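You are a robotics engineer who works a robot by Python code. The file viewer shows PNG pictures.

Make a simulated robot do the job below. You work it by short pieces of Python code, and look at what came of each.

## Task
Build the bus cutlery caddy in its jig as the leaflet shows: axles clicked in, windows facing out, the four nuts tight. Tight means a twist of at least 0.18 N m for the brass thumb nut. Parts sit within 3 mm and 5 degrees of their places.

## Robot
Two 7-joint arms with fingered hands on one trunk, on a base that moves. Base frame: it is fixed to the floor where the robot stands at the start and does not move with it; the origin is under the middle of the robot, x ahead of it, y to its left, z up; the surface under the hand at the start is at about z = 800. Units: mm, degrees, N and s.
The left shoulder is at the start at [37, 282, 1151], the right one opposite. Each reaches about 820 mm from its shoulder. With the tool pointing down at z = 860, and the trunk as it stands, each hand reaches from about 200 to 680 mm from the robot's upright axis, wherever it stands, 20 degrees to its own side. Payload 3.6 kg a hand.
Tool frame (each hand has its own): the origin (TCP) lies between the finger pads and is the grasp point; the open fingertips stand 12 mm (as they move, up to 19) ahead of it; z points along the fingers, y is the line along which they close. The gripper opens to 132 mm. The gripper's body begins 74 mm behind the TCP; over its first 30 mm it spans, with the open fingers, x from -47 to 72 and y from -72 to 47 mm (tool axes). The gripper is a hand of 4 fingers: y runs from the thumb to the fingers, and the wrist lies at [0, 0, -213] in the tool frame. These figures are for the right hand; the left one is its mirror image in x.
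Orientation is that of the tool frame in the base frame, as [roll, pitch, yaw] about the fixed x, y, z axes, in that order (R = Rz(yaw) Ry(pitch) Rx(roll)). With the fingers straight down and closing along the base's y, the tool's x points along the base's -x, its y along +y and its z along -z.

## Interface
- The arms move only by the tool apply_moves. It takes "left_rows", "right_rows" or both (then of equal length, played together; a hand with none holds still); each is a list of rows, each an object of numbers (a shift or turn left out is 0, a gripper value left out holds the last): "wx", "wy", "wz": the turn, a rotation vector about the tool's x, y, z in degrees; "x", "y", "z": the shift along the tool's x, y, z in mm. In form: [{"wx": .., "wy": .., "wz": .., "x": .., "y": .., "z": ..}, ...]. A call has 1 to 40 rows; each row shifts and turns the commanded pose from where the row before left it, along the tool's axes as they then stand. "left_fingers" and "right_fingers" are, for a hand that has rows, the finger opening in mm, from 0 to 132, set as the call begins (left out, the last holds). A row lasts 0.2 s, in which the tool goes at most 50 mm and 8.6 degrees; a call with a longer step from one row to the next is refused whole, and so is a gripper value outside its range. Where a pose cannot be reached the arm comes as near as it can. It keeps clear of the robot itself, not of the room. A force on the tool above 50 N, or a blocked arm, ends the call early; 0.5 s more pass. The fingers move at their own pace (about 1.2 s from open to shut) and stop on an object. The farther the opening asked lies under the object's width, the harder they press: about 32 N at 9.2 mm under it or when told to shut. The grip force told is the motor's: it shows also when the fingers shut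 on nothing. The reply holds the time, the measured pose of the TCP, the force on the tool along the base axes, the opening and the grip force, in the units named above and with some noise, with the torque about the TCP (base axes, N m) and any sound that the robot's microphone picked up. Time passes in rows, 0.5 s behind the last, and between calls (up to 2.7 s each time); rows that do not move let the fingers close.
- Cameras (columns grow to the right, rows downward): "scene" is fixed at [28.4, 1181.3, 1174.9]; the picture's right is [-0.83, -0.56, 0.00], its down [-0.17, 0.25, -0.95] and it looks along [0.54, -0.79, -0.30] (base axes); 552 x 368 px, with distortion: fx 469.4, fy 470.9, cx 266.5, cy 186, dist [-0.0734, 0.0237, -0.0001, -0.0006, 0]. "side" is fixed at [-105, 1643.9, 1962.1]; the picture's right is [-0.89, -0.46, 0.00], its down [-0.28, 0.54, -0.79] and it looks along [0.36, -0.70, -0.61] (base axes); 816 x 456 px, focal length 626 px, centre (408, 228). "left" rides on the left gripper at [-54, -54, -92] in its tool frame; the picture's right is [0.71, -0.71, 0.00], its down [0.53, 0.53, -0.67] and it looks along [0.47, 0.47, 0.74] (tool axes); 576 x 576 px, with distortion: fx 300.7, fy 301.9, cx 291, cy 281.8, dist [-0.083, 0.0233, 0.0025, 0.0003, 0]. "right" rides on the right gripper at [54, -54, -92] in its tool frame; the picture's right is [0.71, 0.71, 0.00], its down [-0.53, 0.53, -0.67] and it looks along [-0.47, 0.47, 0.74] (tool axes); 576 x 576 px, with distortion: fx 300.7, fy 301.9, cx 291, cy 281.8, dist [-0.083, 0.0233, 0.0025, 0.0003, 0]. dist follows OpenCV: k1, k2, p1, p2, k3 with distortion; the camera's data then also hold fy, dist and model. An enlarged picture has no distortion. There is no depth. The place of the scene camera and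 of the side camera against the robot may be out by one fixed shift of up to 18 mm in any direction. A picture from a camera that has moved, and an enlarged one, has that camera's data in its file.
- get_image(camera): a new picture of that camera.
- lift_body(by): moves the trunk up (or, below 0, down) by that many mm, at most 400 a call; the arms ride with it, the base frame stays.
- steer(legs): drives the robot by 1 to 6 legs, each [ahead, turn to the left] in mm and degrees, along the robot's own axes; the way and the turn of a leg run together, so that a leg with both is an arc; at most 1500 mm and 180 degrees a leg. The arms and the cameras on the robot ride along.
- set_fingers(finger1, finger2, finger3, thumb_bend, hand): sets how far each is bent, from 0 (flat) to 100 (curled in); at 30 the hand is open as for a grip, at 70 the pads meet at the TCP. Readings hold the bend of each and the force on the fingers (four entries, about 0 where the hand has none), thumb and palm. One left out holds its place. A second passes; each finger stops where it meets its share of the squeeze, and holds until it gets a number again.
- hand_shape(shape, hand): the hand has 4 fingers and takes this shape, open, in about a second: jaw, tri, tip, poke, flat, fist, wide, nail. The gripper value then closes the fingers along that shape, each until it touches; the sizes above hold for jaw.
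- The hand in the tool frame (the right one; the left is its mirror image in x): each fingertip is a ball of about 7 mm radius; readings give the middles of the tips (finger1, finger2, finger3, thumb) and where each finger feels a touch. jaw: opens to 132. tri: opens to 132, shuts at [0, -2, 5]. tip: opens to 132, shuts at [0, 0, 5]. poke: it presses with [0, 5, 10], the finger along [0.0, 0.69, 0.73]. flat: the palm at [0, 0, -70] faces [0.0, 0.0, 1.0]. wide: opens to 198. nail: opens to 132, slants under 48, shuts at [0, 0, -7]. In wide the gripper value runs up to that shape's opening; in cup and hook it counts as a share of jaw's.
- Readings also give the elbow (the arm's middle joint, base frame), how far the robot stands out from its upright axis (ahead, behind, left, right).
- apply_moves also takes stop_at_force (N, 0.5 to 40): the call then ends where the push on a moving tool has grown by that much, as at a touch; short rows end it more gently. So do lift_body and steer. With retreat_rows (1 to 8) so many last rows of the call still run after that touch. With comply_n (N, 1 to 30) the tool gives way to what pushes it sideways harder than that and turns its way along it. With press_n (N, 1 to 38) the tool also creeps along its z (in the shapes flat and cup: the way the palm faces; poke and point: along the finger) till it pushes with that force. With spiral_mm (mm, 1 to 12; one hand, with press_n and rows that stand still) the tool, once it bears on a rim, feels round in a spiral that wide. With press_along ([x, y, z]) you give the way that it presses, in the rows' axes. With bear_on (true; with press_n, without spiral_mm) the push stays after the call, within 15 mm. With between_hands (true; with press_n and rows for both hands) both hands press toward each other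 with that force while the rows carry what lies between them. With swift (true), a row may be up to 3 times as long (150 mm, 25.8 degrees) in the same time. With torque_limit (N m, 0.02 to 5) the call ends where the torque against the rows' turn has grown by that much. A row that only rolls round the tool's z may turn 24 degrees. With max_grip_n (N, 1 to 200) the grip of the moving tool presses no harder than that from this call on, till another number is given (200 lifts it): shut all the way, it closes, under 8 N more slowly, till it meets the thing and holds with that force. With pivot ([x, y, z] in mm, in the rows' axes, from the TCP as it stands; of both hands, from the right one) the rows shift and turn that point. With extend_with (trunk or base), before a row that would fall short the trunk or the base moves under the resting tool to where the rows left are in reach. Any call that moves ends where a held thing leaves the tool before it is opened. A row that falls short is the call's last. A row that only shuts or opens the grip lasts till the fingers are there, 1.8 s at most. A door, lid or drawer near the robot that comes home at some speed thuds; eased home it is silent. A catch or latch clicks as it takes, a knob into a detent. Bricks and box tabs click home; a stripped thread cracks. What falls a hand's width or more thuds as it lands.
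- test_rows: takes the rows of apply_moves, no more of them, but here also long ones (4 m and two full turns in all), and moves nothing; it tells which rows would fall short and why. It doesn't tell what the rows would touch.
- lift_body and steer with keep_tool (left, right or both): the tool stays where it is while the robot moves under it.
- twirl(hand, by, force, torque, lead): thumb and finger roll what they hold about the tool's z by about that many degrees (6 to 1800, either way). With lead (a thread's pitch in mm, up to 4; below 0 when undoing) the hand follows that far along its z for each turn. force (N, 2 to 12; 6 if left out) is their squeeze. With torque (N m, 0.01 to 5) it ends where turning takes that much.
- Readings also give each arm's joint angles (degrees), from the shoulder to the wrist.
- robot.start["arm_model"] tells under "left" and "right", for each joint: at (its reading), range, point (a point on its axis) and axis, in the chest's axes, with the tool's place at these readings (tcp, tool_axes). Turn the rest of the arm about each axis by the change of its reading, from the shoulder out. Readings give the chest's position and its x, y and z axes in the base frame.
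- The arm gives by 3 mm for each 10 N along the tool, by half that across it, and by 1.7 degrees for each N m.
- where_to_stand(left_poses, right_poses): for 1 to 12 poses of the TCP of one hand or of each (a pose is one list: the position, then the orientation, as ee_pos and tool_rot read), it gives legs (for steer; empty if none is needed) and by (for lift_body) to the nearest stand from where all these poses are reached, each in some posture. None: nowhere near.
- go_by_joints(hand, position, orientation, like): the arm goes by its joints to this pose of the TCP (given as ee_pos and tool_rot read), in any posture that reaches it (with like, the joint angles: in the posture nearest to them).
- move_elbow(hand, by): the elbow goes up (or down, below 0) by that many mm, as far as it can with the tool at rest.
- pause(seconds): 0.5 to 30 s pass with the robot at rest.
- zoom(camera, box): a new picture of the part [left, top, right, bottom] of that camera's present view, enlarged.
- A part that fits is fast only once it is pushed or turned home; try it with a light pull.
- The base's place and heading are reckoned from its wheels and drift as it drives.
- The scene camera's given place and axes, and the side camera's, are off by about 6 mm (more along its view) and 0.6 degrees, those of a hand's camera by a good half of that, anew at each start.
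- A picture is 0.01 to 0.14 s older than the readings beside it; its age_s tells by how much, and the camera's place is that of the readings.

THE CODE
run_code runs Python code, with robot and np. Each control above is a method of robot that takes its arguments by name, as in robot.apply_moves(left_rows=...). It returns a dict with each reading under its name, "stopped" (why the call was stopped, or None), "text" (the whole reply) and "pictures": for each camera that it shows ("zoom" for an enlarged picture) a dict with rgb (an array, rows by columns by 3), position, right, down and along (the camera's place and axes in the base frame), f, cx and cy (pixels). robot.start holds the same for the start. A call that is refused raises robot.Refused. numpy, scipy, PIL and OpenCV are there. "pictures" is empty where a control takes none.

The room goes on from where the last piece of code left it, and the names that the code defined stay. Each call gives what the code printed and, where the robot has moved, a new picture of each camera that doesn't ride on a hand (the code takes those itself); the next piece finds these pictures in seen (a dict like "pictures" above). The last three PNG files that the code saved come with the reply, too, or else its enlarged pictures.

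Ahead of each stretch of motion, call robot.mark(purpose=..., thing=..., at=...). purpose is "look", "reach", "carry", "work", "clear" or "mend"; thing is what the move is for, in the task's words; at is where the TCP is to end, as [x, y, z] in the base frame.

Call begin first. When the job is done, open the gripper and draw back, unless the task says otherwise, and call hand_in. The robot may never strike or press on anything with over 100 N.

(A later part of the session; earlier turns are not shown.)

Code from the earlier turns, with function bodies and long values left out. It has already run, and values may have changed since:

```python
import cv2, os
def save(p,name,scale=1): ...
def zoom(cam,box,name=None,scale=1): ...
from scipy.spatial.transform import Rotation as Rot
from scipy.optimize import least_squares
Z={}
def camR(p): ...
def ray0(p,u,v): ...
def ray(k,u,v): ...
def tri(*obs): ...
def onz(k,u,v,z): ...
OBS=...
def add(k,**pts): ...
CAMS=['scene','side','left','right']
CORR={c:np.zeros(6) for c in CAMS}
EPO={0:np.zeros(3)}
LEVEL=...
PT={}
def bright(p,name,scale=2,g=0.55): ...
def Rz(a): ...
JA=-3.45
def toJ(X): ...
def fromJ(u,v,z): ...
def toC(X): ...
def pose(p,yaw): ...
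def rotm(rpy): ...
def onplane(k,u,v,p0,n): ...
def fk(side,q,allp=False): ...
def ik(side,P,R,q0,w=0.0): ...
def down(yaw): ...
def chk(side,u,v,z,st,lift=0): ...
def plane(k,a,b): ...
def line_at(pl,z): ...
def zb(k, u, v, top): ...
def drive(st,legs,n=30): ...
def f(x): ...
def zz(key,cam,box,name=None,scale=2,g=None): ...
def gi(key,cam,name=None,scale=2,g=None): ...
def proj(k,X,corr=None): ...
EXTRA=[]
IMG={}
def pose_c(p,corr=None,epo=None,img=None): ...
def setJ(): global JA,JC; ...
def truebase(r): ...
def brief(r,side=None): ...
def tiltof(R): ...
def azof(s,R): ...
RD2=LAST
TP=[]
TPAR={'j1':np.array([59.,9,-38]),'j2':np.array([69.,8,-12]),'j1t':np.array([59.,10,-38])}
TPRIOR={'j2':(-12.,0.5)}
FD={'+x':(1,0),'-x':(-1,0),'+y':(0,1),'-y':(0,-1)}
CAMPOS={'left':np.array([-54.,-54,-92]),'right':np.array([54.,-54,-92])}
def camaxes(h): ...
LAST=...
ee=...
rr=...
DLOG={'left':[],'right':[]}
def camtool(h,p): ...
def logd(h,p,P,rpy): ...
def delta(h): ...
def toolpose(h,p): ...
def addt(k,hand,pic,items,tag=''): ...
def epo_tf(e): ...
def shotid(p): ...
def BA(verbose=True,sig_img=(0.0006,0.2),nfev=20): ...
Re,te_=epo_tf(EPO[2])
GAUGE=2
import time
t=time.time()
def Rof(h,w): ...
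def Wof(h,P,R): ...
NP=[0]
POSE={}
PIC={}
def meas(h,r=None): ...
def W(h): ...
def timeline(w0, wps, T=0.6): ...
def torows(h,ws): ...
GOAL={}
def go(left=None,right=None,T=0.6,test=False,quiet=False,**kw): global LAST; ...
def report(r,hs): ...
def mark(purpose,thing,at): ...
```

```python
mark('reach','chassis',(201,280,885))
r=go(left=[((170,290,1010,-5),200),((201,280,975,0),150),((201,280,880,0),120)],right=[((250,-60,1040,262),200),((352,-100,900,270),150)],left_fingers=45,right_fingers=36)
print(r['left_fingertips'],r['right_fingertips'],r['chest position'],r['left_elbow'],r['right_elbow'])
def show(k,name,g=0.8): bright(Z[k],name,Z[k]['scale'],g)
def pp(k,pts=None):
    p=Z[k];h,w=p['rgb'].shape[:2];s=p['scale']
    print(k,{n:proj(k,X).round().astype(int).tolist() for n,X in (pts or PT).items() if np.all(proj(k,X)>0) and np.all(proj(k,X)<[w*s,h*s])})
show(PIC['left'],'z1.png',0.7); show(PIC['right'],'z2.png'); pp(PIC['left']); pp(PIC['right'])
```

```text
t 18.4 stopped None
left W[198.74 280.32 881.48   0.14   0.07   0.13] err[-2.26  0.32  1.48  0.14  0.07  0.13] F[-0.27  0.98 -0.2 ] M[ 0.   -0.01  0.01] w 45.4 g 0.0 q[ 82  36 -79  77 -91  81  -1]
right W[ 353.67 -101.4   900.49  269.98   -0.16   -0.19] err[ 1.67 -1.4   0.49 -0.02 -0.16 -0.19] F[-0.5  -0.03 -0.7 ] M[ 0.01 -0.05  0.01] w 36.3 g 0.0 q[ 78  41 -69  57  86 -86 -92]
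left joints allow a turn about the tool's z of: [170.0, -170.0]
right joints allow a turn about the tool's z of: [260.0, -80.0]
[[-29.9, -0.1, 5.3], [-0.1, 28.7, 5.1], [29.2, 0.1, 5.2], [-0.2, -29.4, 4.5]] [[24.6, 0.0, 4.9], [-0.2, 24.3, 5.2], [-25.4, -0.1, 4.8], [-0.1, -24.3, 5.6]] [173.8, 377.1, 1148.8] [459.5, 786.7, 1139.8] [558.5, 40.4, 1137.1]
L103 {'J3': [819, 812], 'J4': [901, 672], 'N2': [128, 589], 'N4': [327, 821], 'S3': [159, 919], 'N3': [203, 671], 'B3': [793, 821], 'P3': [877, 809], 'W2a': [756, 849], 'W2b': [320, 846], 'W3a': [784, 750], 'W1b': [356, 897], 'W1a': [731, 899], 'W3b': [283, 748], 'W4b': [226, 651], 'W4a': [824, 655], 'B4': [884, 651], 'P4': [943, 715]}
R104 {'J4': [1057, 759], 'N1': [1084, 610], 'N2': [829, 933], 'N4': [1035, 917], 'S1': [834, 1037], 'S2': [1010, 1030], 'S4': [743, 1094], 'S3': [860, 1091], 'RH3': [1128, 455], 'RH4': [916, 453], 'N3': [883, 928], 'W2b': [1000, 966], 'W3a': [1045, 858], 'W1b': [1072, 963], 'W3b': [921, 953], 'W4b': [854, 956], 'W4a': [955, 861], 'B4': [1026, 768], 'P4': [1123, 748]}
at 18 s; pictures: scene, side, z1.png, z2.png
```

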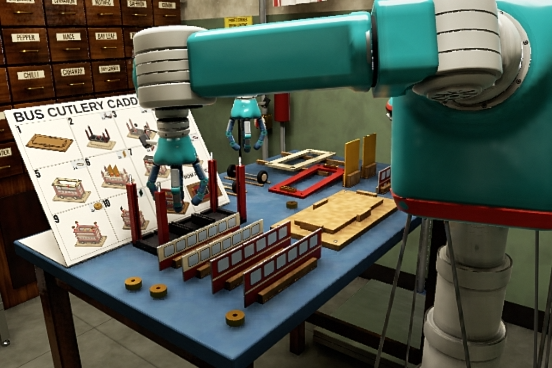

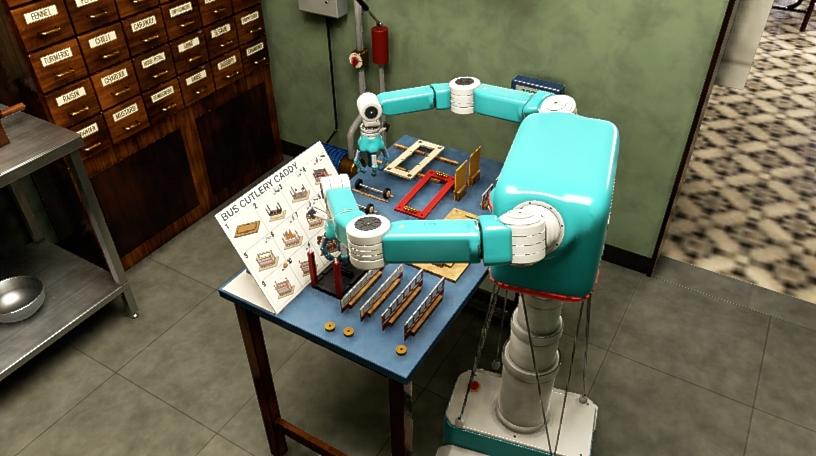

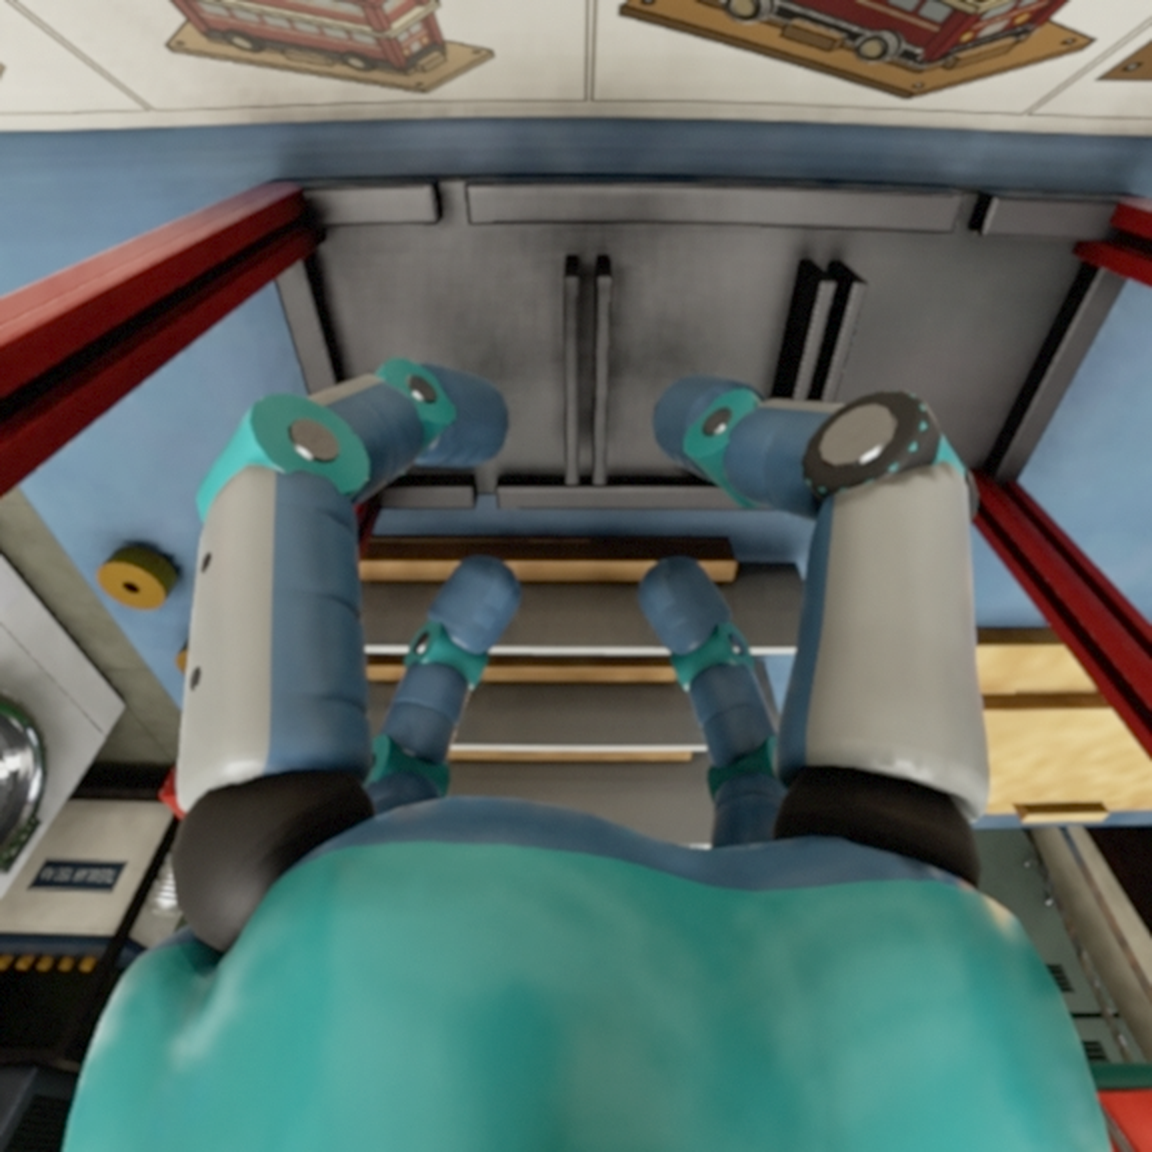

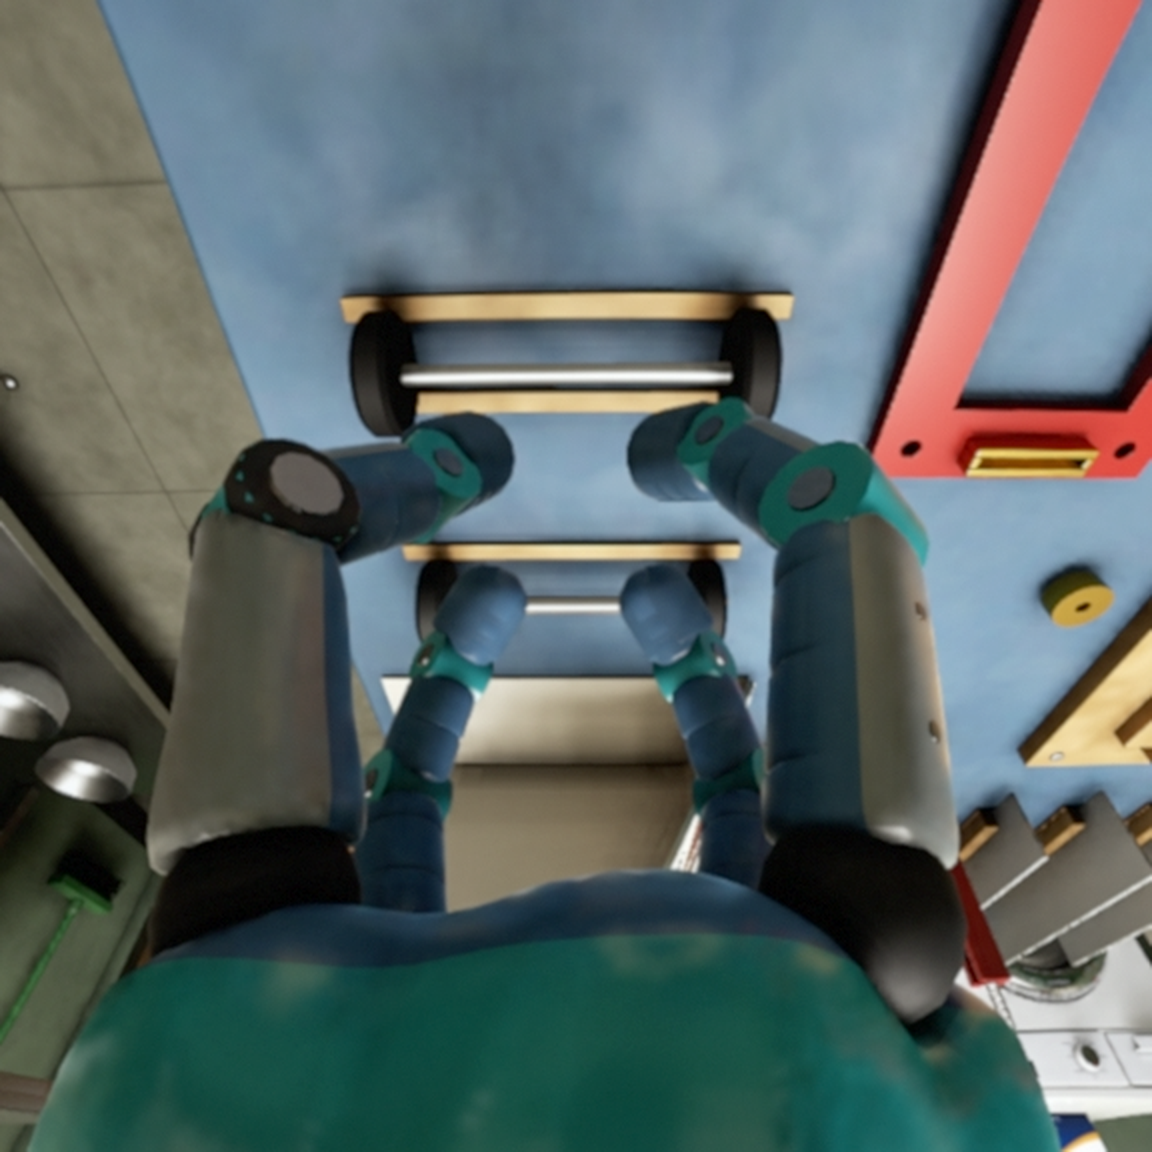

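```python
add('L103',N2=(130,587)); add('R104',RH4=(911,448),RH3=(1125,449),N1=(1083,606),J4=(1057,757),B4=(1026,765))
zz('l3','left',[130,20,470,300],'z1.png',2,0.6)
zz('r5','right',[160,120,410,330],'z2.png',2,0.7)
zz('h4','scene',[125,135,225,225],'z3.png',2,0.8);
```

```text
at 18 s; pictures: z1.png, z2.png, z3.png
```

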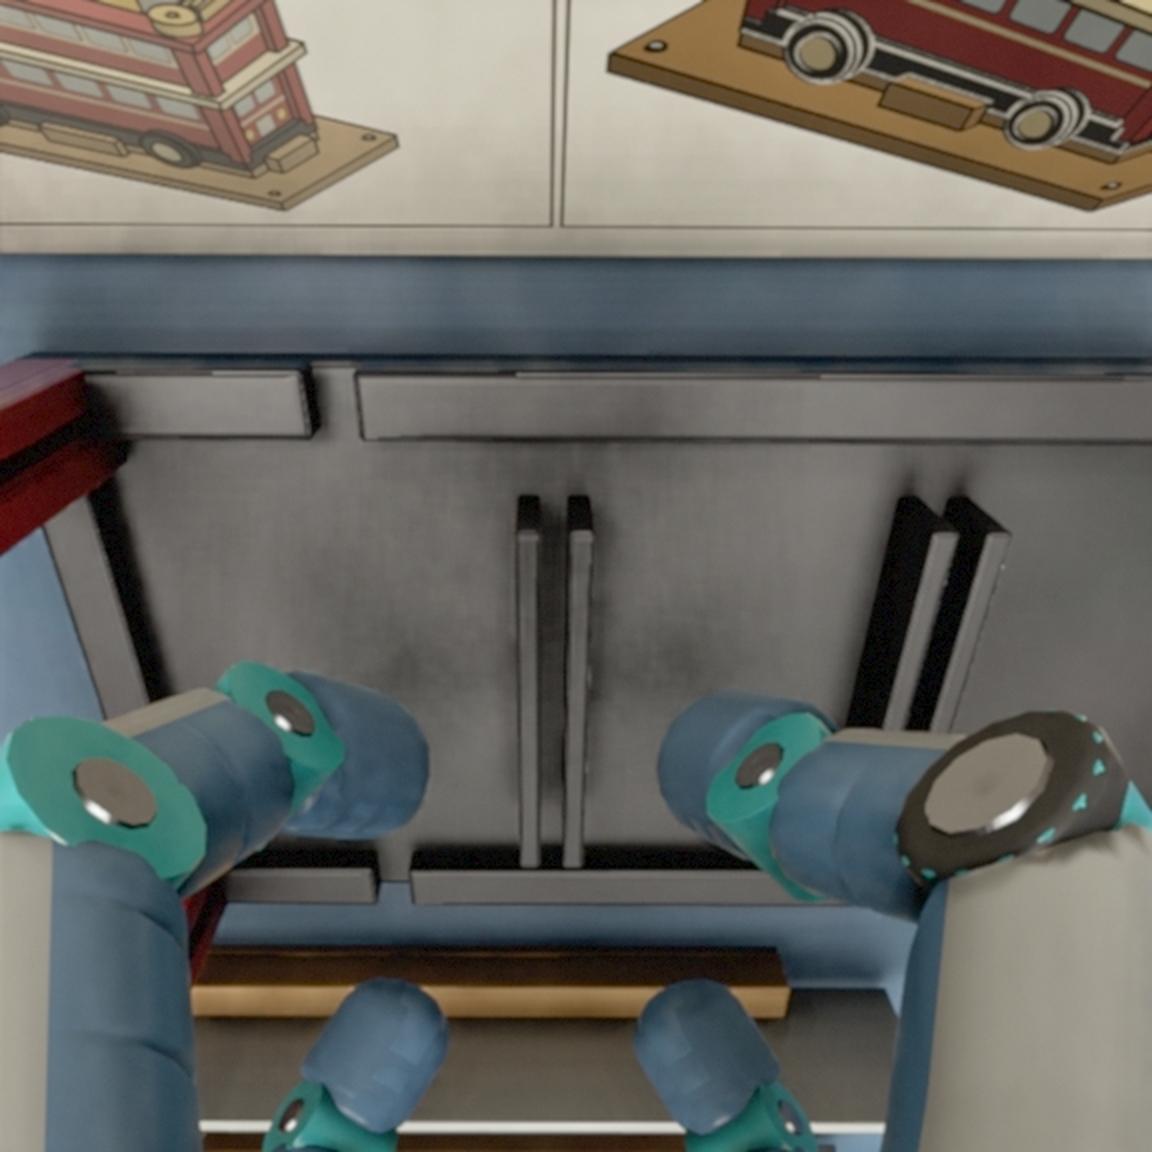

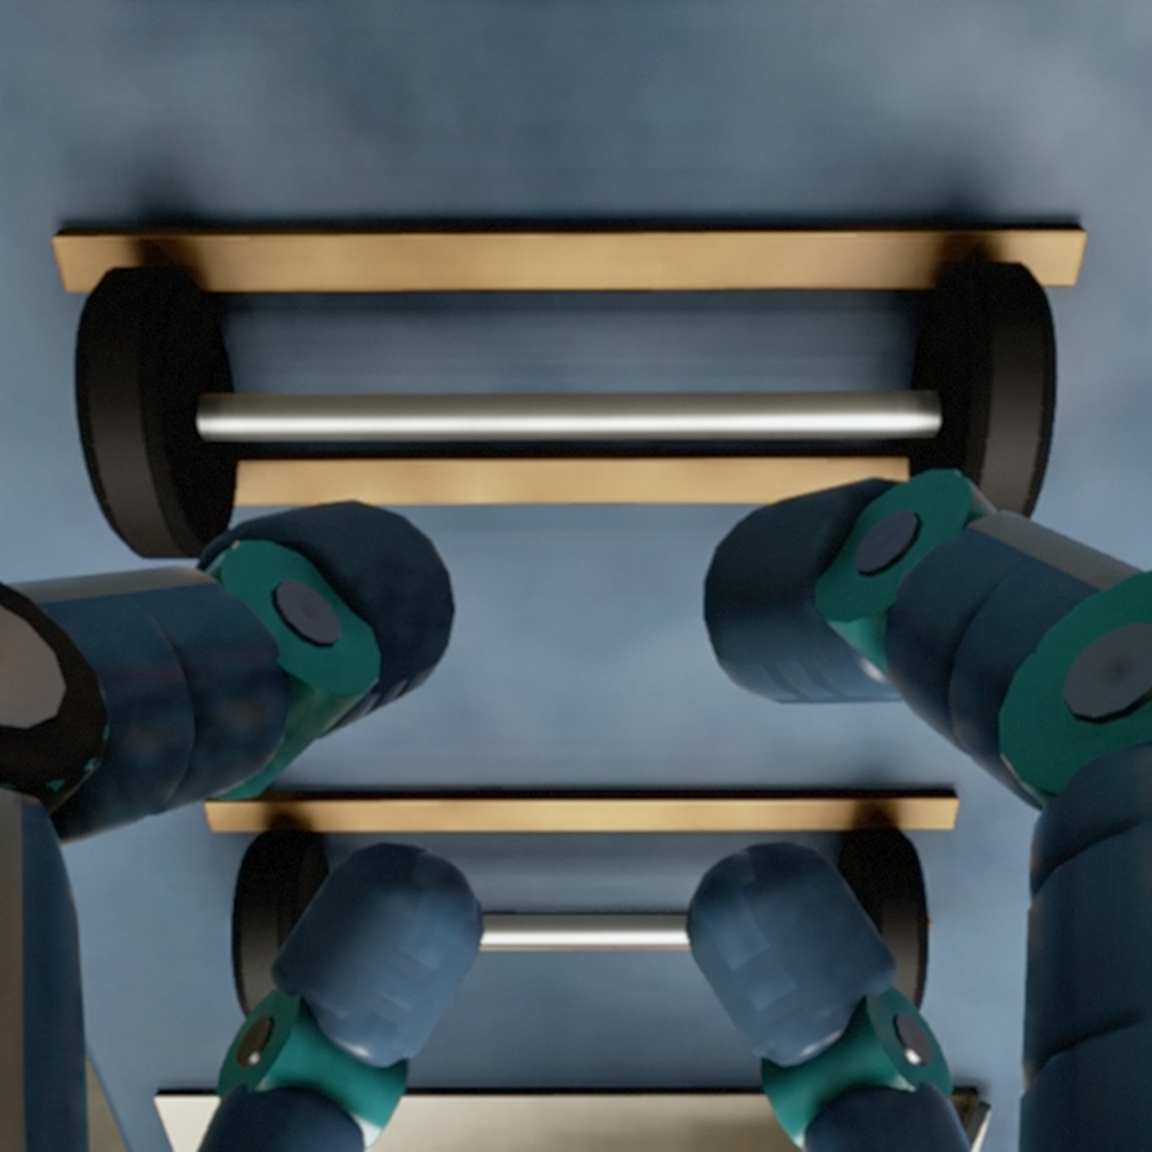

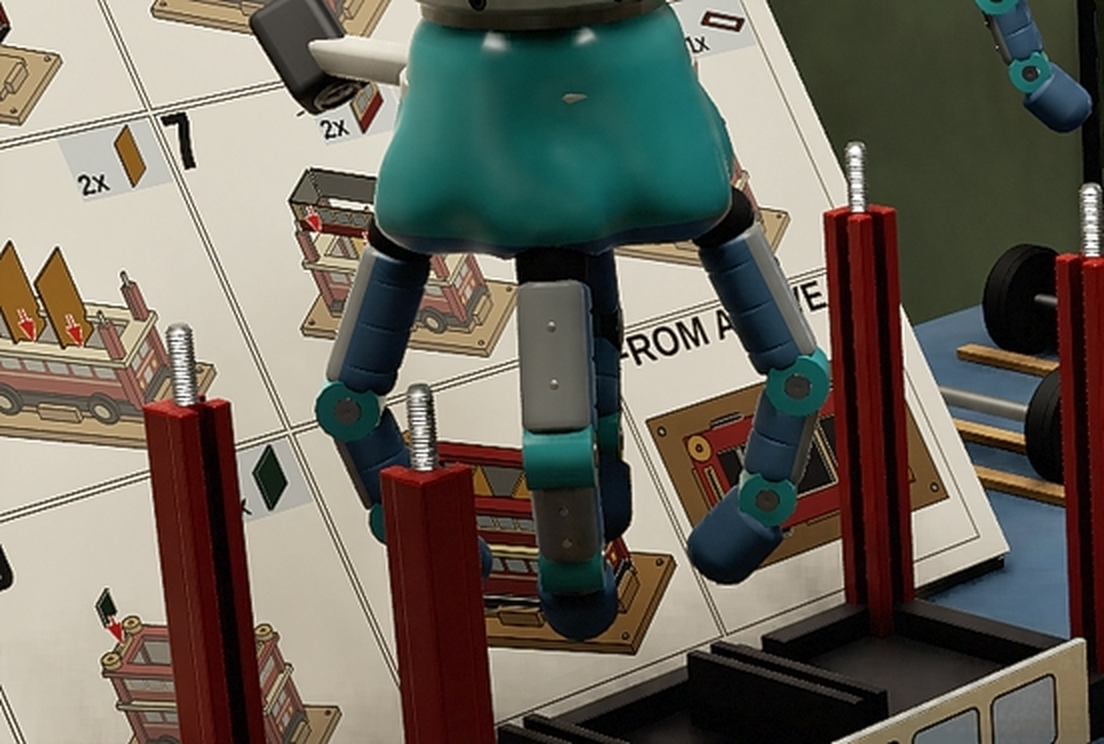

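```python
for t in('a','b'):
    TPAR['j1'+t]=np.array([50.,7.6,-33]);TPAR['j2'+t]=np.array([40.,7,-6])
addt('h4','left','L103',[('-x','+y','j1',346,411),('+x','+y','j1',799,385),('+x','+y','j2',767,499)],'a')
addt('l3','left','L103',[('-x','-y','j1',116,791),('-x','-y','j2',291,712),('-y','-x','j2',759,765),('+y','-x','j2',291,1117),('+x','-y','j2',791,1117)],'a')
zz('h5','scene',[215,90,290,150],'z1.png',2,0.8)
add('l3',RibA=(934,534),Nt1=(301,373),Nt2=(364,438),Nt3=(311,435))
add('d2',RibA=(575,233)); add('s7',RibA=(834,211),Nt2=(440,400),Nt3=(416,414)); add('d2',Nt2=(387,410),Nt3=(377,425)); del OBS['Nt1']
add('r5',Ax1=(197,417)); add('d1',Ax1=(478,175)); add('s6',Ax1=(341,200))
add('h4',S1=(855,145),S2=(1090,186),S4=(179,326),S3=(419,387))
BA()
zr=toJ(PT['RibA'])[2]; zl=toJ(PT['Nt2'])[2]; print(zr,zl,toJ(PT['Ax1']))
for p in [(517,536),(539,536),(569,536),(593,536),(521,866),(540,866),(564,866),(583,866),(934,534),(957,534),(987,535),(1010,535)]: print(toJ(onz('l3',*p,zr))[:2],end=' ')
print()
for p in [(301,373),(311,435),(358,374),(364,438),(375,868),(377,902),(411,869),(412,903),(1100,378),(1100,440)]: print(toJ(onz('l3',*p,zl))[:2],end=' ')
print()
for p in [(960,193),(952,230),(992,197),(982,233)]: print(toJ(onz('L103',*p,zl))[:2],end=' ')
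za=PT['Ax1'][2]; print('axle')
for p in [(197,417),(942,414),(570,393),(570,440),(76,400),(1056,400),(585,931),(232,931),(929,931)]: print(toJ(onz('r5',*p,za))[:2],end=' ')
print(np.mean([toJ(PT['S%d'%i]) for i in range(1,5)],0),[toJ(PT['S%d'%i]) for i in range(1,5)])
```

```text
code30:63: RuntimeWarning: invalid value encountered in sqrt
  sd=np.sqrt(np.diag(np.linalg.pinv(s.jac.T@s.jac)))
rms px 0.81 tool 5.33
   Nt2 l3 [-4.88 -1.82]
   Nt2 s7 [5.52 0.07]
   ('j2', array([ 0., -1.,  0.])) h1 [-2.66  3.77]
   ('j2', array([0., 1., 0.])) s11 [ 1.26 -7.88]
   ('j2', array([0., 1., 0.])) r4 [3.96 4.64]
   ('j2a', array([-1.,  0.,  0.])) l3 [4.17 9.14]
   ('j2a', array([ 0., -1.,  0.])) l3 [ 20.44 -41.64]
scene [ 0.23 -0.57  0.88] [-21.74   6.61  -3.57] sd [0.03 0.03 0.03] [0.46 0.69 0.82]
side [0.   0.04 0.48] [-27.71  -1.84  -8.48] sd [0.04 0.03 0.04] [0.93 1.15 1.73]
left [ 0.38  0.04 -0.21] [ 0.1   3.54 -1.42] sd [0.08 0.06 0.06] [0.36 0.52 0.55]
right [ 0.07 -0.07  0.22] [ 2.1  -2.39  0.06] sd [0.04 0.06 0.06] [0.42 0.51 0.56]
epoch 0 [ 6.42 -0.71] -0.25
epoch 1 [-1.65  0.53] -0.26
{'j1': array([ 59.32,   7.72, -38.82]), 'j2': array([ 69.5 ,   7.07, -11.97]), 'j1t': array([ 58.88,   8.51, -39.23]), 'j1a': array([ 50.87,   9.21, -35.08]), 'j2a': array([41.24,  7.83, -7.83]), 'j1b': array([ 46.49,   4.52, -43.47]), 'j2b': array([38.56, 17.16, -6.97])} dh [ 0.16  0.25 -0.58 -0.36 -0.13  0.6 ] J1 sd [0.51 0.61 0.68]
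jig [453.45 323.81   0.  ] -3.7 base top z 810.68
826.2703329597138 814.2629654349087 [ 405.67 -101.72  818.26]
[231.52 285.07] [231.53 281.8 ] [231.56 277.35] [231.58 273.78] [172.83 285.2 ] [172.84 281.59] [172.87 277.04] [172.89 273.43] [232.12 223.18] [232.14 219.76] [232.02 215.27] [232.04 211.85] 
[250.07 316.38] [242.18 316.19] [249.99 308.13] [241.82 308.26] [164.06 315.52] [155.44 316.09] [163.85 308.15] [155.21 308.71] [250.06 200.31] [242.13 197.17] 
[250.8  189.67] [242.55 188.49] [250.3  181.35] [242.2  180.47] axle
[ 405.75 -101.68] [ 305.09 -101.6 ] [ 355.23 -104.78] [355.38 -98.13] [ 421.48 -104.14] [ 290.14 -103.48] [354.81  -1.66] [420.28  -1.96] [291.05  -1.37] [201.75 249.41 941.58] [array([241.87, 144.29, 941.6 ]), array([161.55, 142.79, 941.6 ]), array([160.75, 355.41, 941.61]), array([242.85, 355.14, 941.53])]
at 18 s; pictures: z1.png
```

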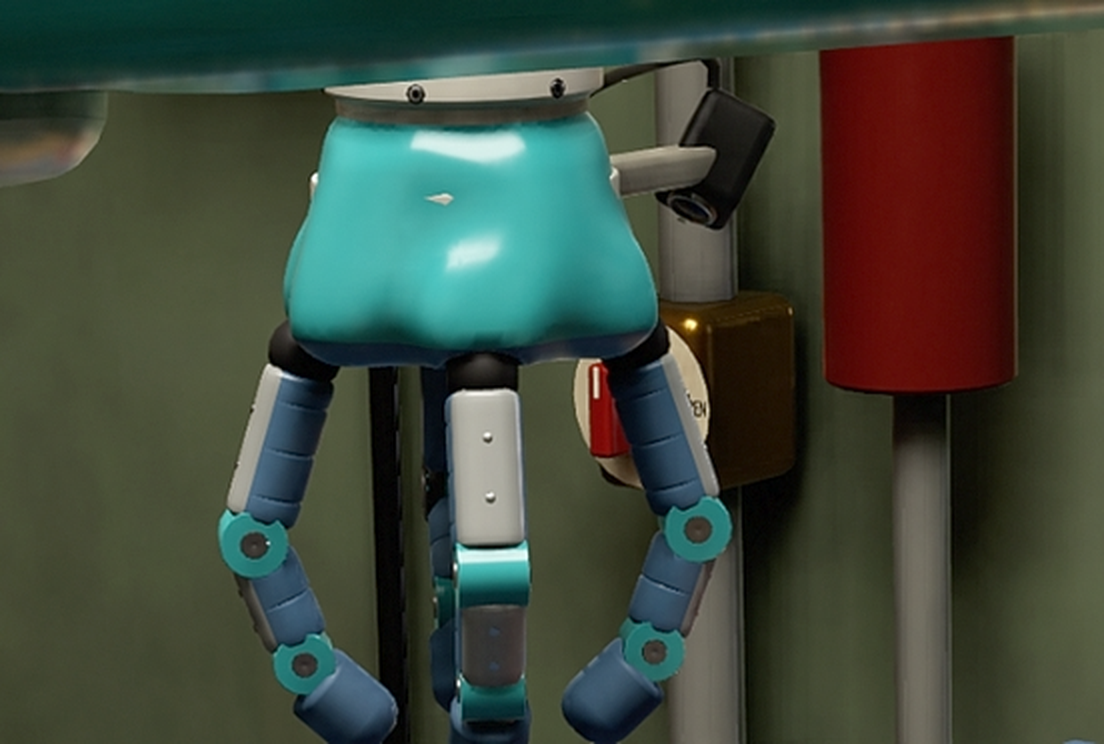

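```python
TP[:]=[t for t in TP if not (t['j']=='j2a' and t['f'][1]<0) and not (t['k']=='s11' and t['uv']==(522,547))]
del OBS['Nt2']; PT.pop('Nt2'); del TPAR['j1b'],TPAR['j2b']
BA(verbose=False)
zr=toJ(PT['RibA'])[2]
c=np.mean([toJ(onz('l3',*p,zr)) for p in [(517,536),(593,536),(521,866),(583,866)]],0); print(c)
def grip(h,wd,n=1,**kw):
    global LAST
    r=robot.apply_moves(**{h+'_rows':[{} for _ in range(n)],h+'_fingers':wd},**kw); LAST=r; report(r,[h]); tips(h,r); return r
def tips(h,r=None):
    r=r or LAST; print('tips',r[h+'_fingertips'],'forces',r[h+'_finger forces'],'bend',r[h+'_bend'],{k:v for k,v in r.items() if k.startswith(h) and 'touch' in k})
mark('reach','chassis',(c[0],c[1],824))
go(left=[((c[0],c[1],855,0),90),((c[0],c[1],823.5,0),60)],T=0.4)
```

```text
rms px 0.69 tool 1.36
   ('j2', array([ 0., -1.,  0.])) h1 [-2.63  3.39]
   ('j2', array([0., 1., 0.])) r4 [3.87 4.62]
jig [453.44 324.03   0.  ] -3.69 base top z 810.62
[201.79 279.49 826.54]
t 20.2 stopped None
left W[202.51 280.53 824.29  -0.04  -0.11  -0.17] err[ 0.71  1.05  0.79 -0.04 -0.11 -0.17] F[-0.05  0.7  -0.5 ] M[ 0.01 -0.01  0.02] w 45.4 g 0.0 q[ 77  32 -81  72 -95  76  -2]
left joints allow a turn about the tool's z of: [170.0, -170.0]
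at 20 s; pictures: scene, side
```

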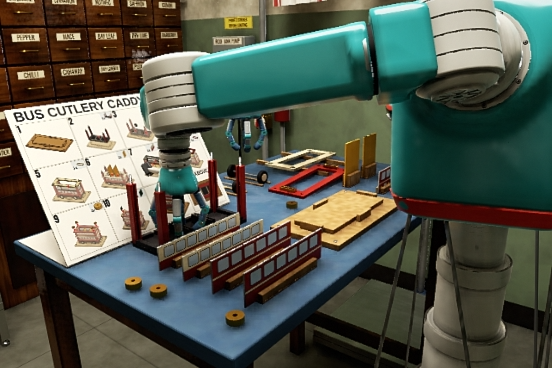

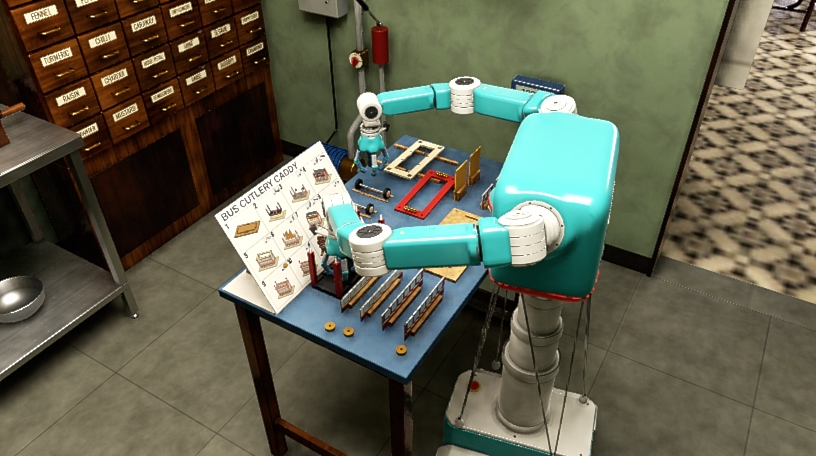

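```python
r=grip('left',0)
show(PIC['left'],'z1.png',0.6)
zz('h6','scene',[125,160,225,260],'z2.png',2,0.7);
```

```text
t 22.7 stopped None
left W[202.94 279.61 822.75   0.03  -0.11  -0.39] err[ 1.15  0.13 -0.75  0.03 -0.11 -0.39] F[-0.2  -0.01 -0.1 ] M[ 0.13  0.01 -0.02] w 18.8 g 32.3 q[ 77  32 -81  72 -95  76  -2]
left joints allow a turn about the tool's z of: [170.0, -170.0]
tips [[-13.8, -0.2, 3.9], [0.1, 14.9, 4.6], [15.2, 0.1, 3.7], [0.3, -13.2, 3.9]] forces [29.3, 30.0, 28.9, 0.0, 30.7, 0.1] bend [66.0, 66.0, 66.0, 65.0] {'left_touch': [[-11.8, -2.8, 7.6], [3.5, 12.7, 8.0], [11.7, 3.1, 7.7], [-1.7, -10.4, 4.5]]}
at 23 s; pictures: scene, side, z1.png, z2.png
```

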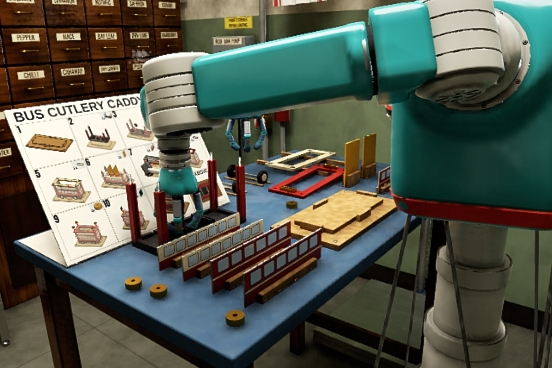

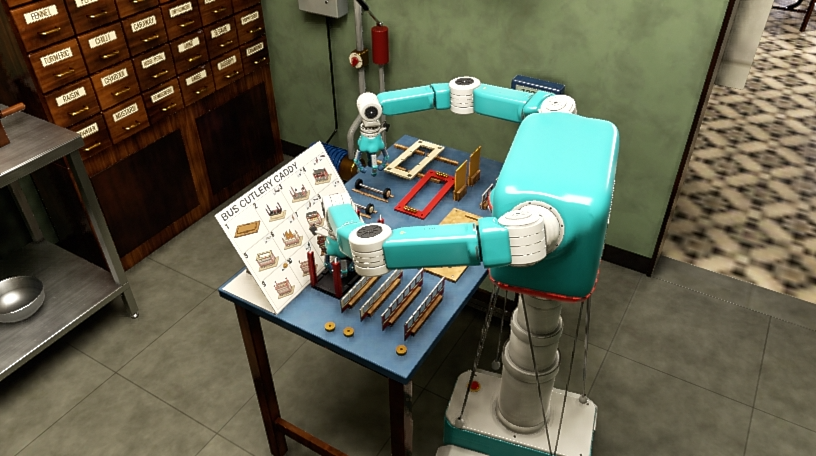

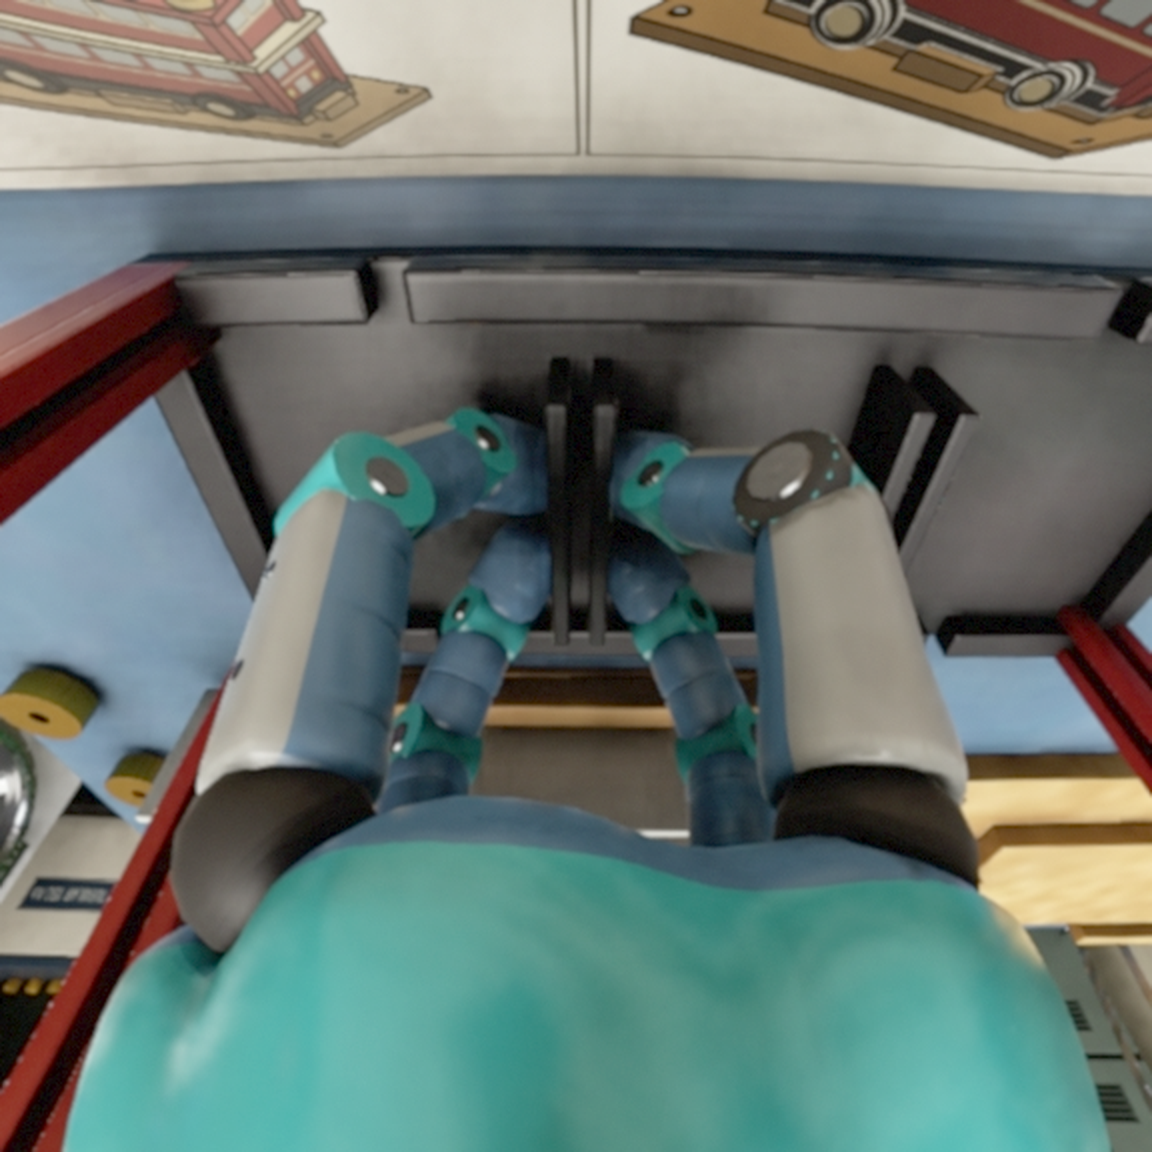

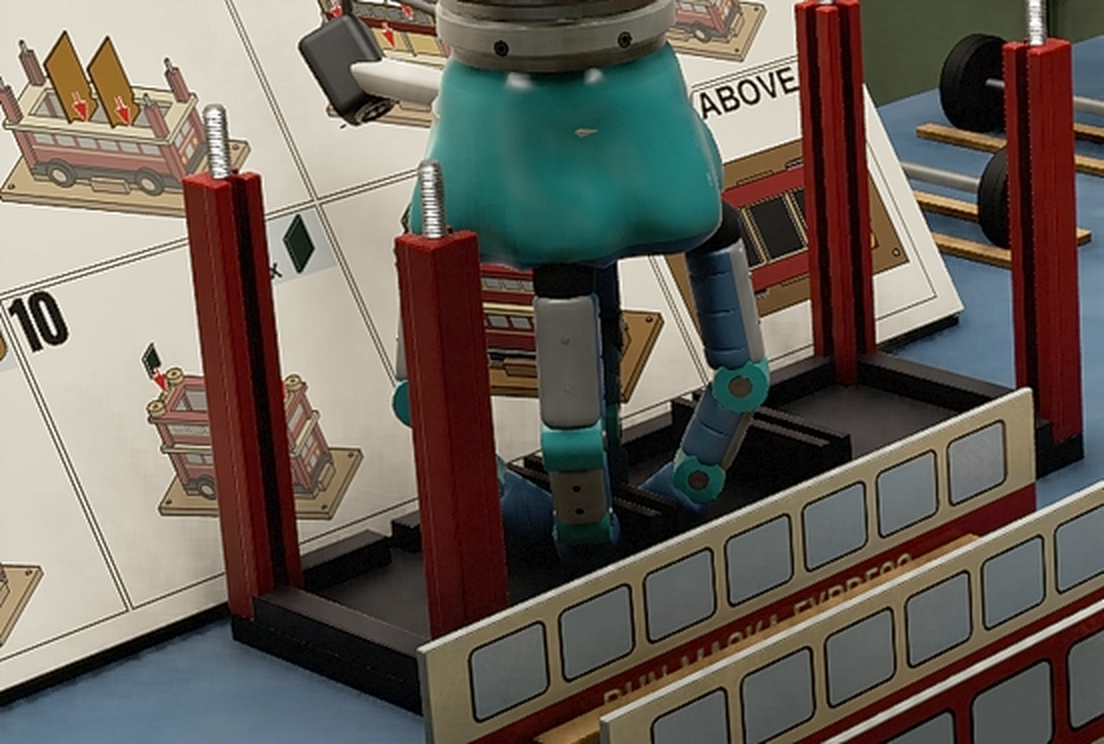

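```python
mark('carry','chassis',(1,31,845))
r=go(left=[((202,279,860,0),90),((195,268,910,0),130),((25,65,905,0),180),((1,31.2,880,0),110),((1,31.2,856,0),60)])
tips('left')
show(PIC['left'],'z1.png',0.6)
zz('h7','scene',[265,100,415,255],'z2.png',2,0.7); pp(PIC['left'])
```

```text
t 27.6 stopped None
left W[ -1.12  31.68 858.77   0.02   0.1    0.28] err[-2.12  0.48  2.77  0.02  0.1   0.28] F[-0.21  0.09 -5.  ] M[ 0.1   0.01 -0.02] w 18.8 g 31.7 q[  86   10  -84  102 -100   82   53]
left joints allow a turn about the tool's z of: [220.0, -120.0]
tips [[-13.8, -0.2, 3.9], [0.1, 14.9, 4.6], [15.2, 0.1, 3.7], [0.3, -13.2, 3.9]] forces [31.3, 31.6, 30.5, 0.1, 32.3, 0.0] bend [67.0, 66.0, 66.0, 65.0] {'left_touch': [[-11.3, -3.4, 8.4], [3.6, 12.5, 8.1], [12.1, 2.9, 8.7], [-2.1, -11.0, 3.7]]}
L107 {'J2': [1069, 596], 'J3': [264, 596], 'J4': [45, 119], 'B2': [1076, 621], 'P2': [1043, 570], 'B3': [247, 622], 'P3': [311, 569], 'W1a': [11, 718], 'P4': [188, 241]}
at 28 s; pictures: scene, side, z1.png, z2.png
```

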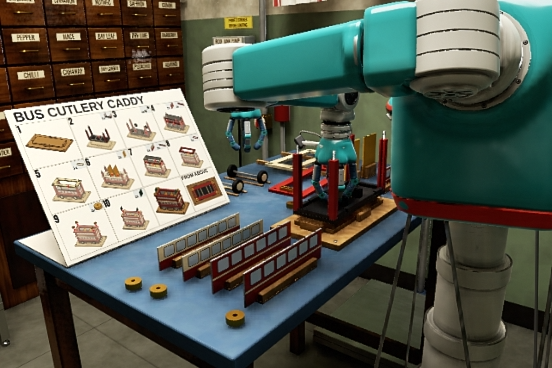

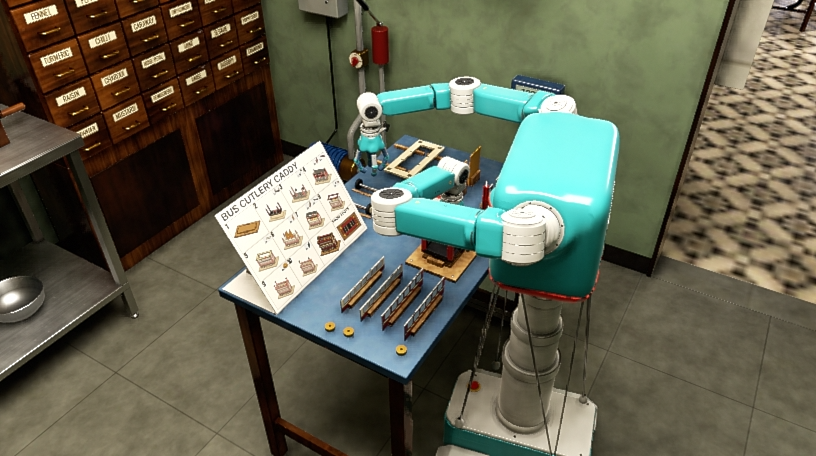

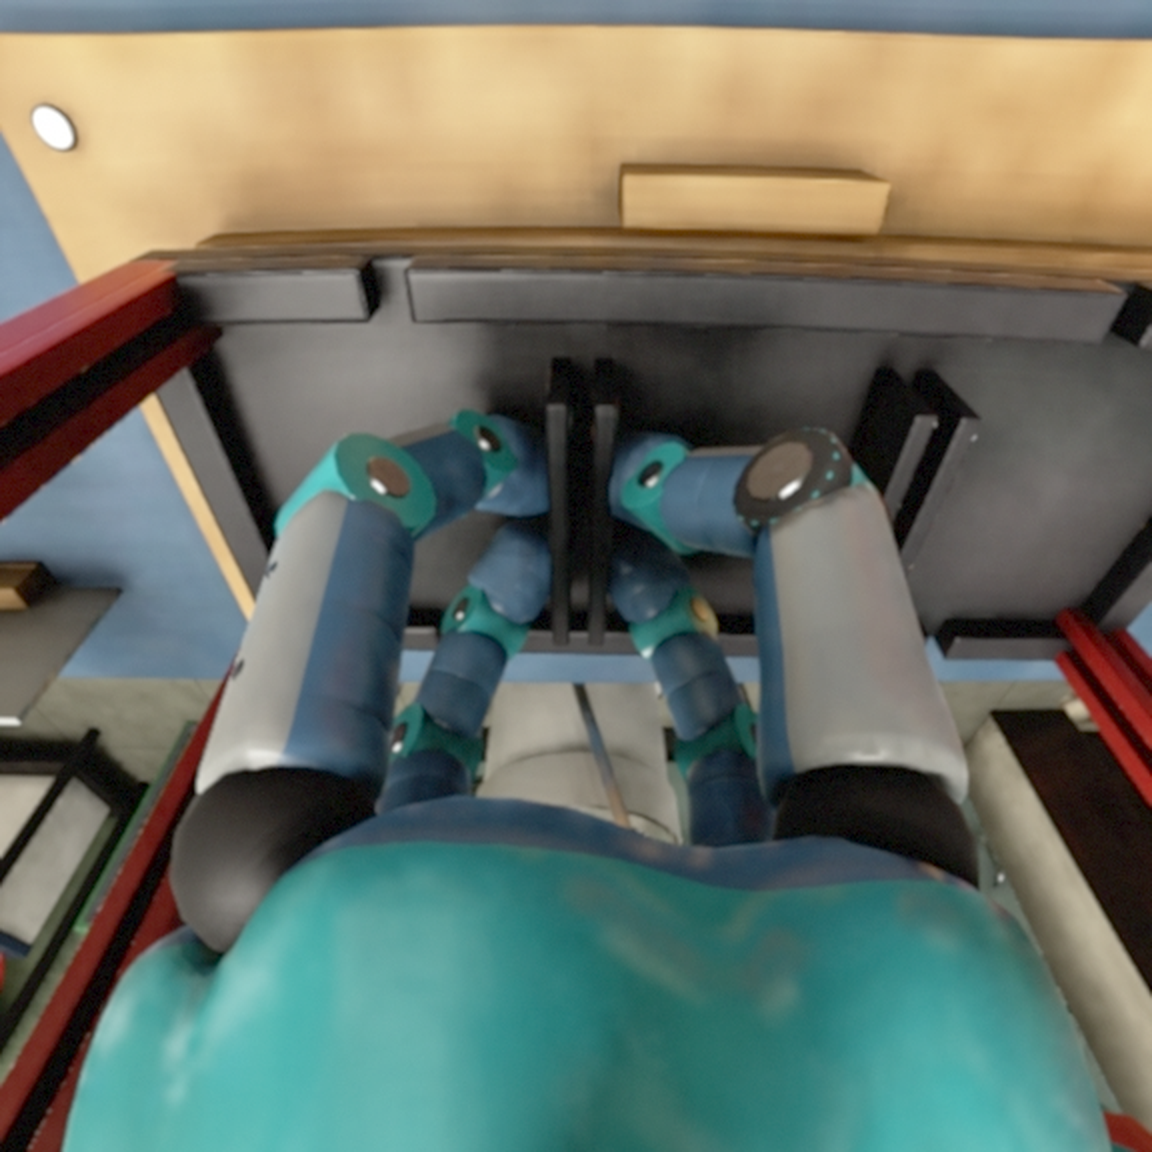

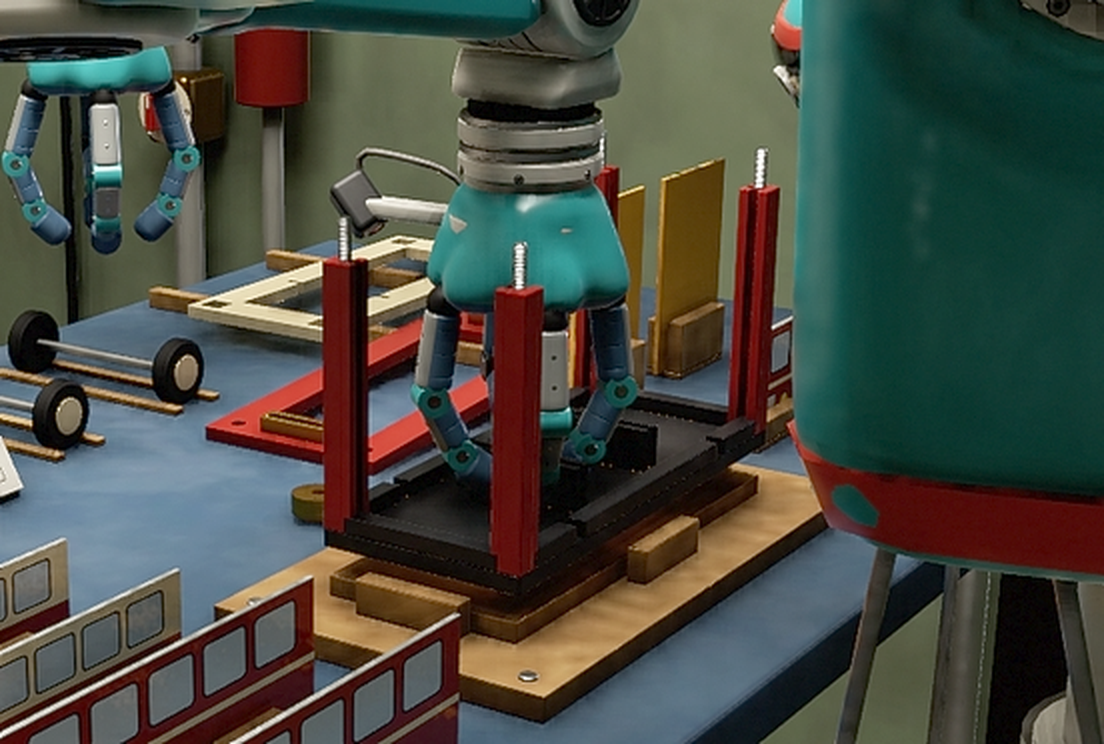

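```python
zz('l4','left',[150,40,500,260],'z1.png',2,0.6)
zz('h8','scene',[285,185,390,255],'z2.png',2,0.7)
k='L107'
print('J4',toJ(onz(k,54,127,PT['J4'][2])),toJ(PT['J4']))
for p in [(623,228),(879,234),(621,172),(889,182)]: print(toJ(onz(k,*p,826)),end=' ')
print(toJ(onz(k,197,246,PT['P4'][2])),toJ(PT['P4']))
for kk,dz in(('L106',0),('L107',858.77-822.75)):
    print(kk,[toJ(onz(kk,*p,826.5+dz))[:2] for p in [(547,406),(617,406),(555,643),(604,643)]],[toJ(onz(kk,*p,814.5+dz))[:2] for p in [(357,268),(365,320),(408,269),(413,321)]])
```

```text
J4 [ 65.23 137.04 811.74] [ 66.55 138.04 811.74]
[ 47.42  23.55 826.  ] [ 47.55 -26.78 826.  ] [ 57.    24.33 826.  ] [ 56.62 -25.97 826.  ] [ 44.41 111.53 820.38] [ 45.38 113.   820.38]
L106 [array([232.25, 285.32]), array([232.35, 273.78]), array([173.71, 285.5 ]), array([173.87, 274.32])] [array([251.09, 316.53]), array([242.52, 317.03]), array([250.78, 308.11]), array([242.23, 308.7 ])]
L107 [array([28.08, 37.22]), array([28.1 , 25.72]), array([-30.5 ,  37.44]), array([-30.5 ,  26.26])] [array([46.92, 68.03]), array([38.41, 68.55]), array([46.58, 59.7 ]), array([38.08, 60.3 ])]
at 28 s; pictures: z1.png, z2.png
```

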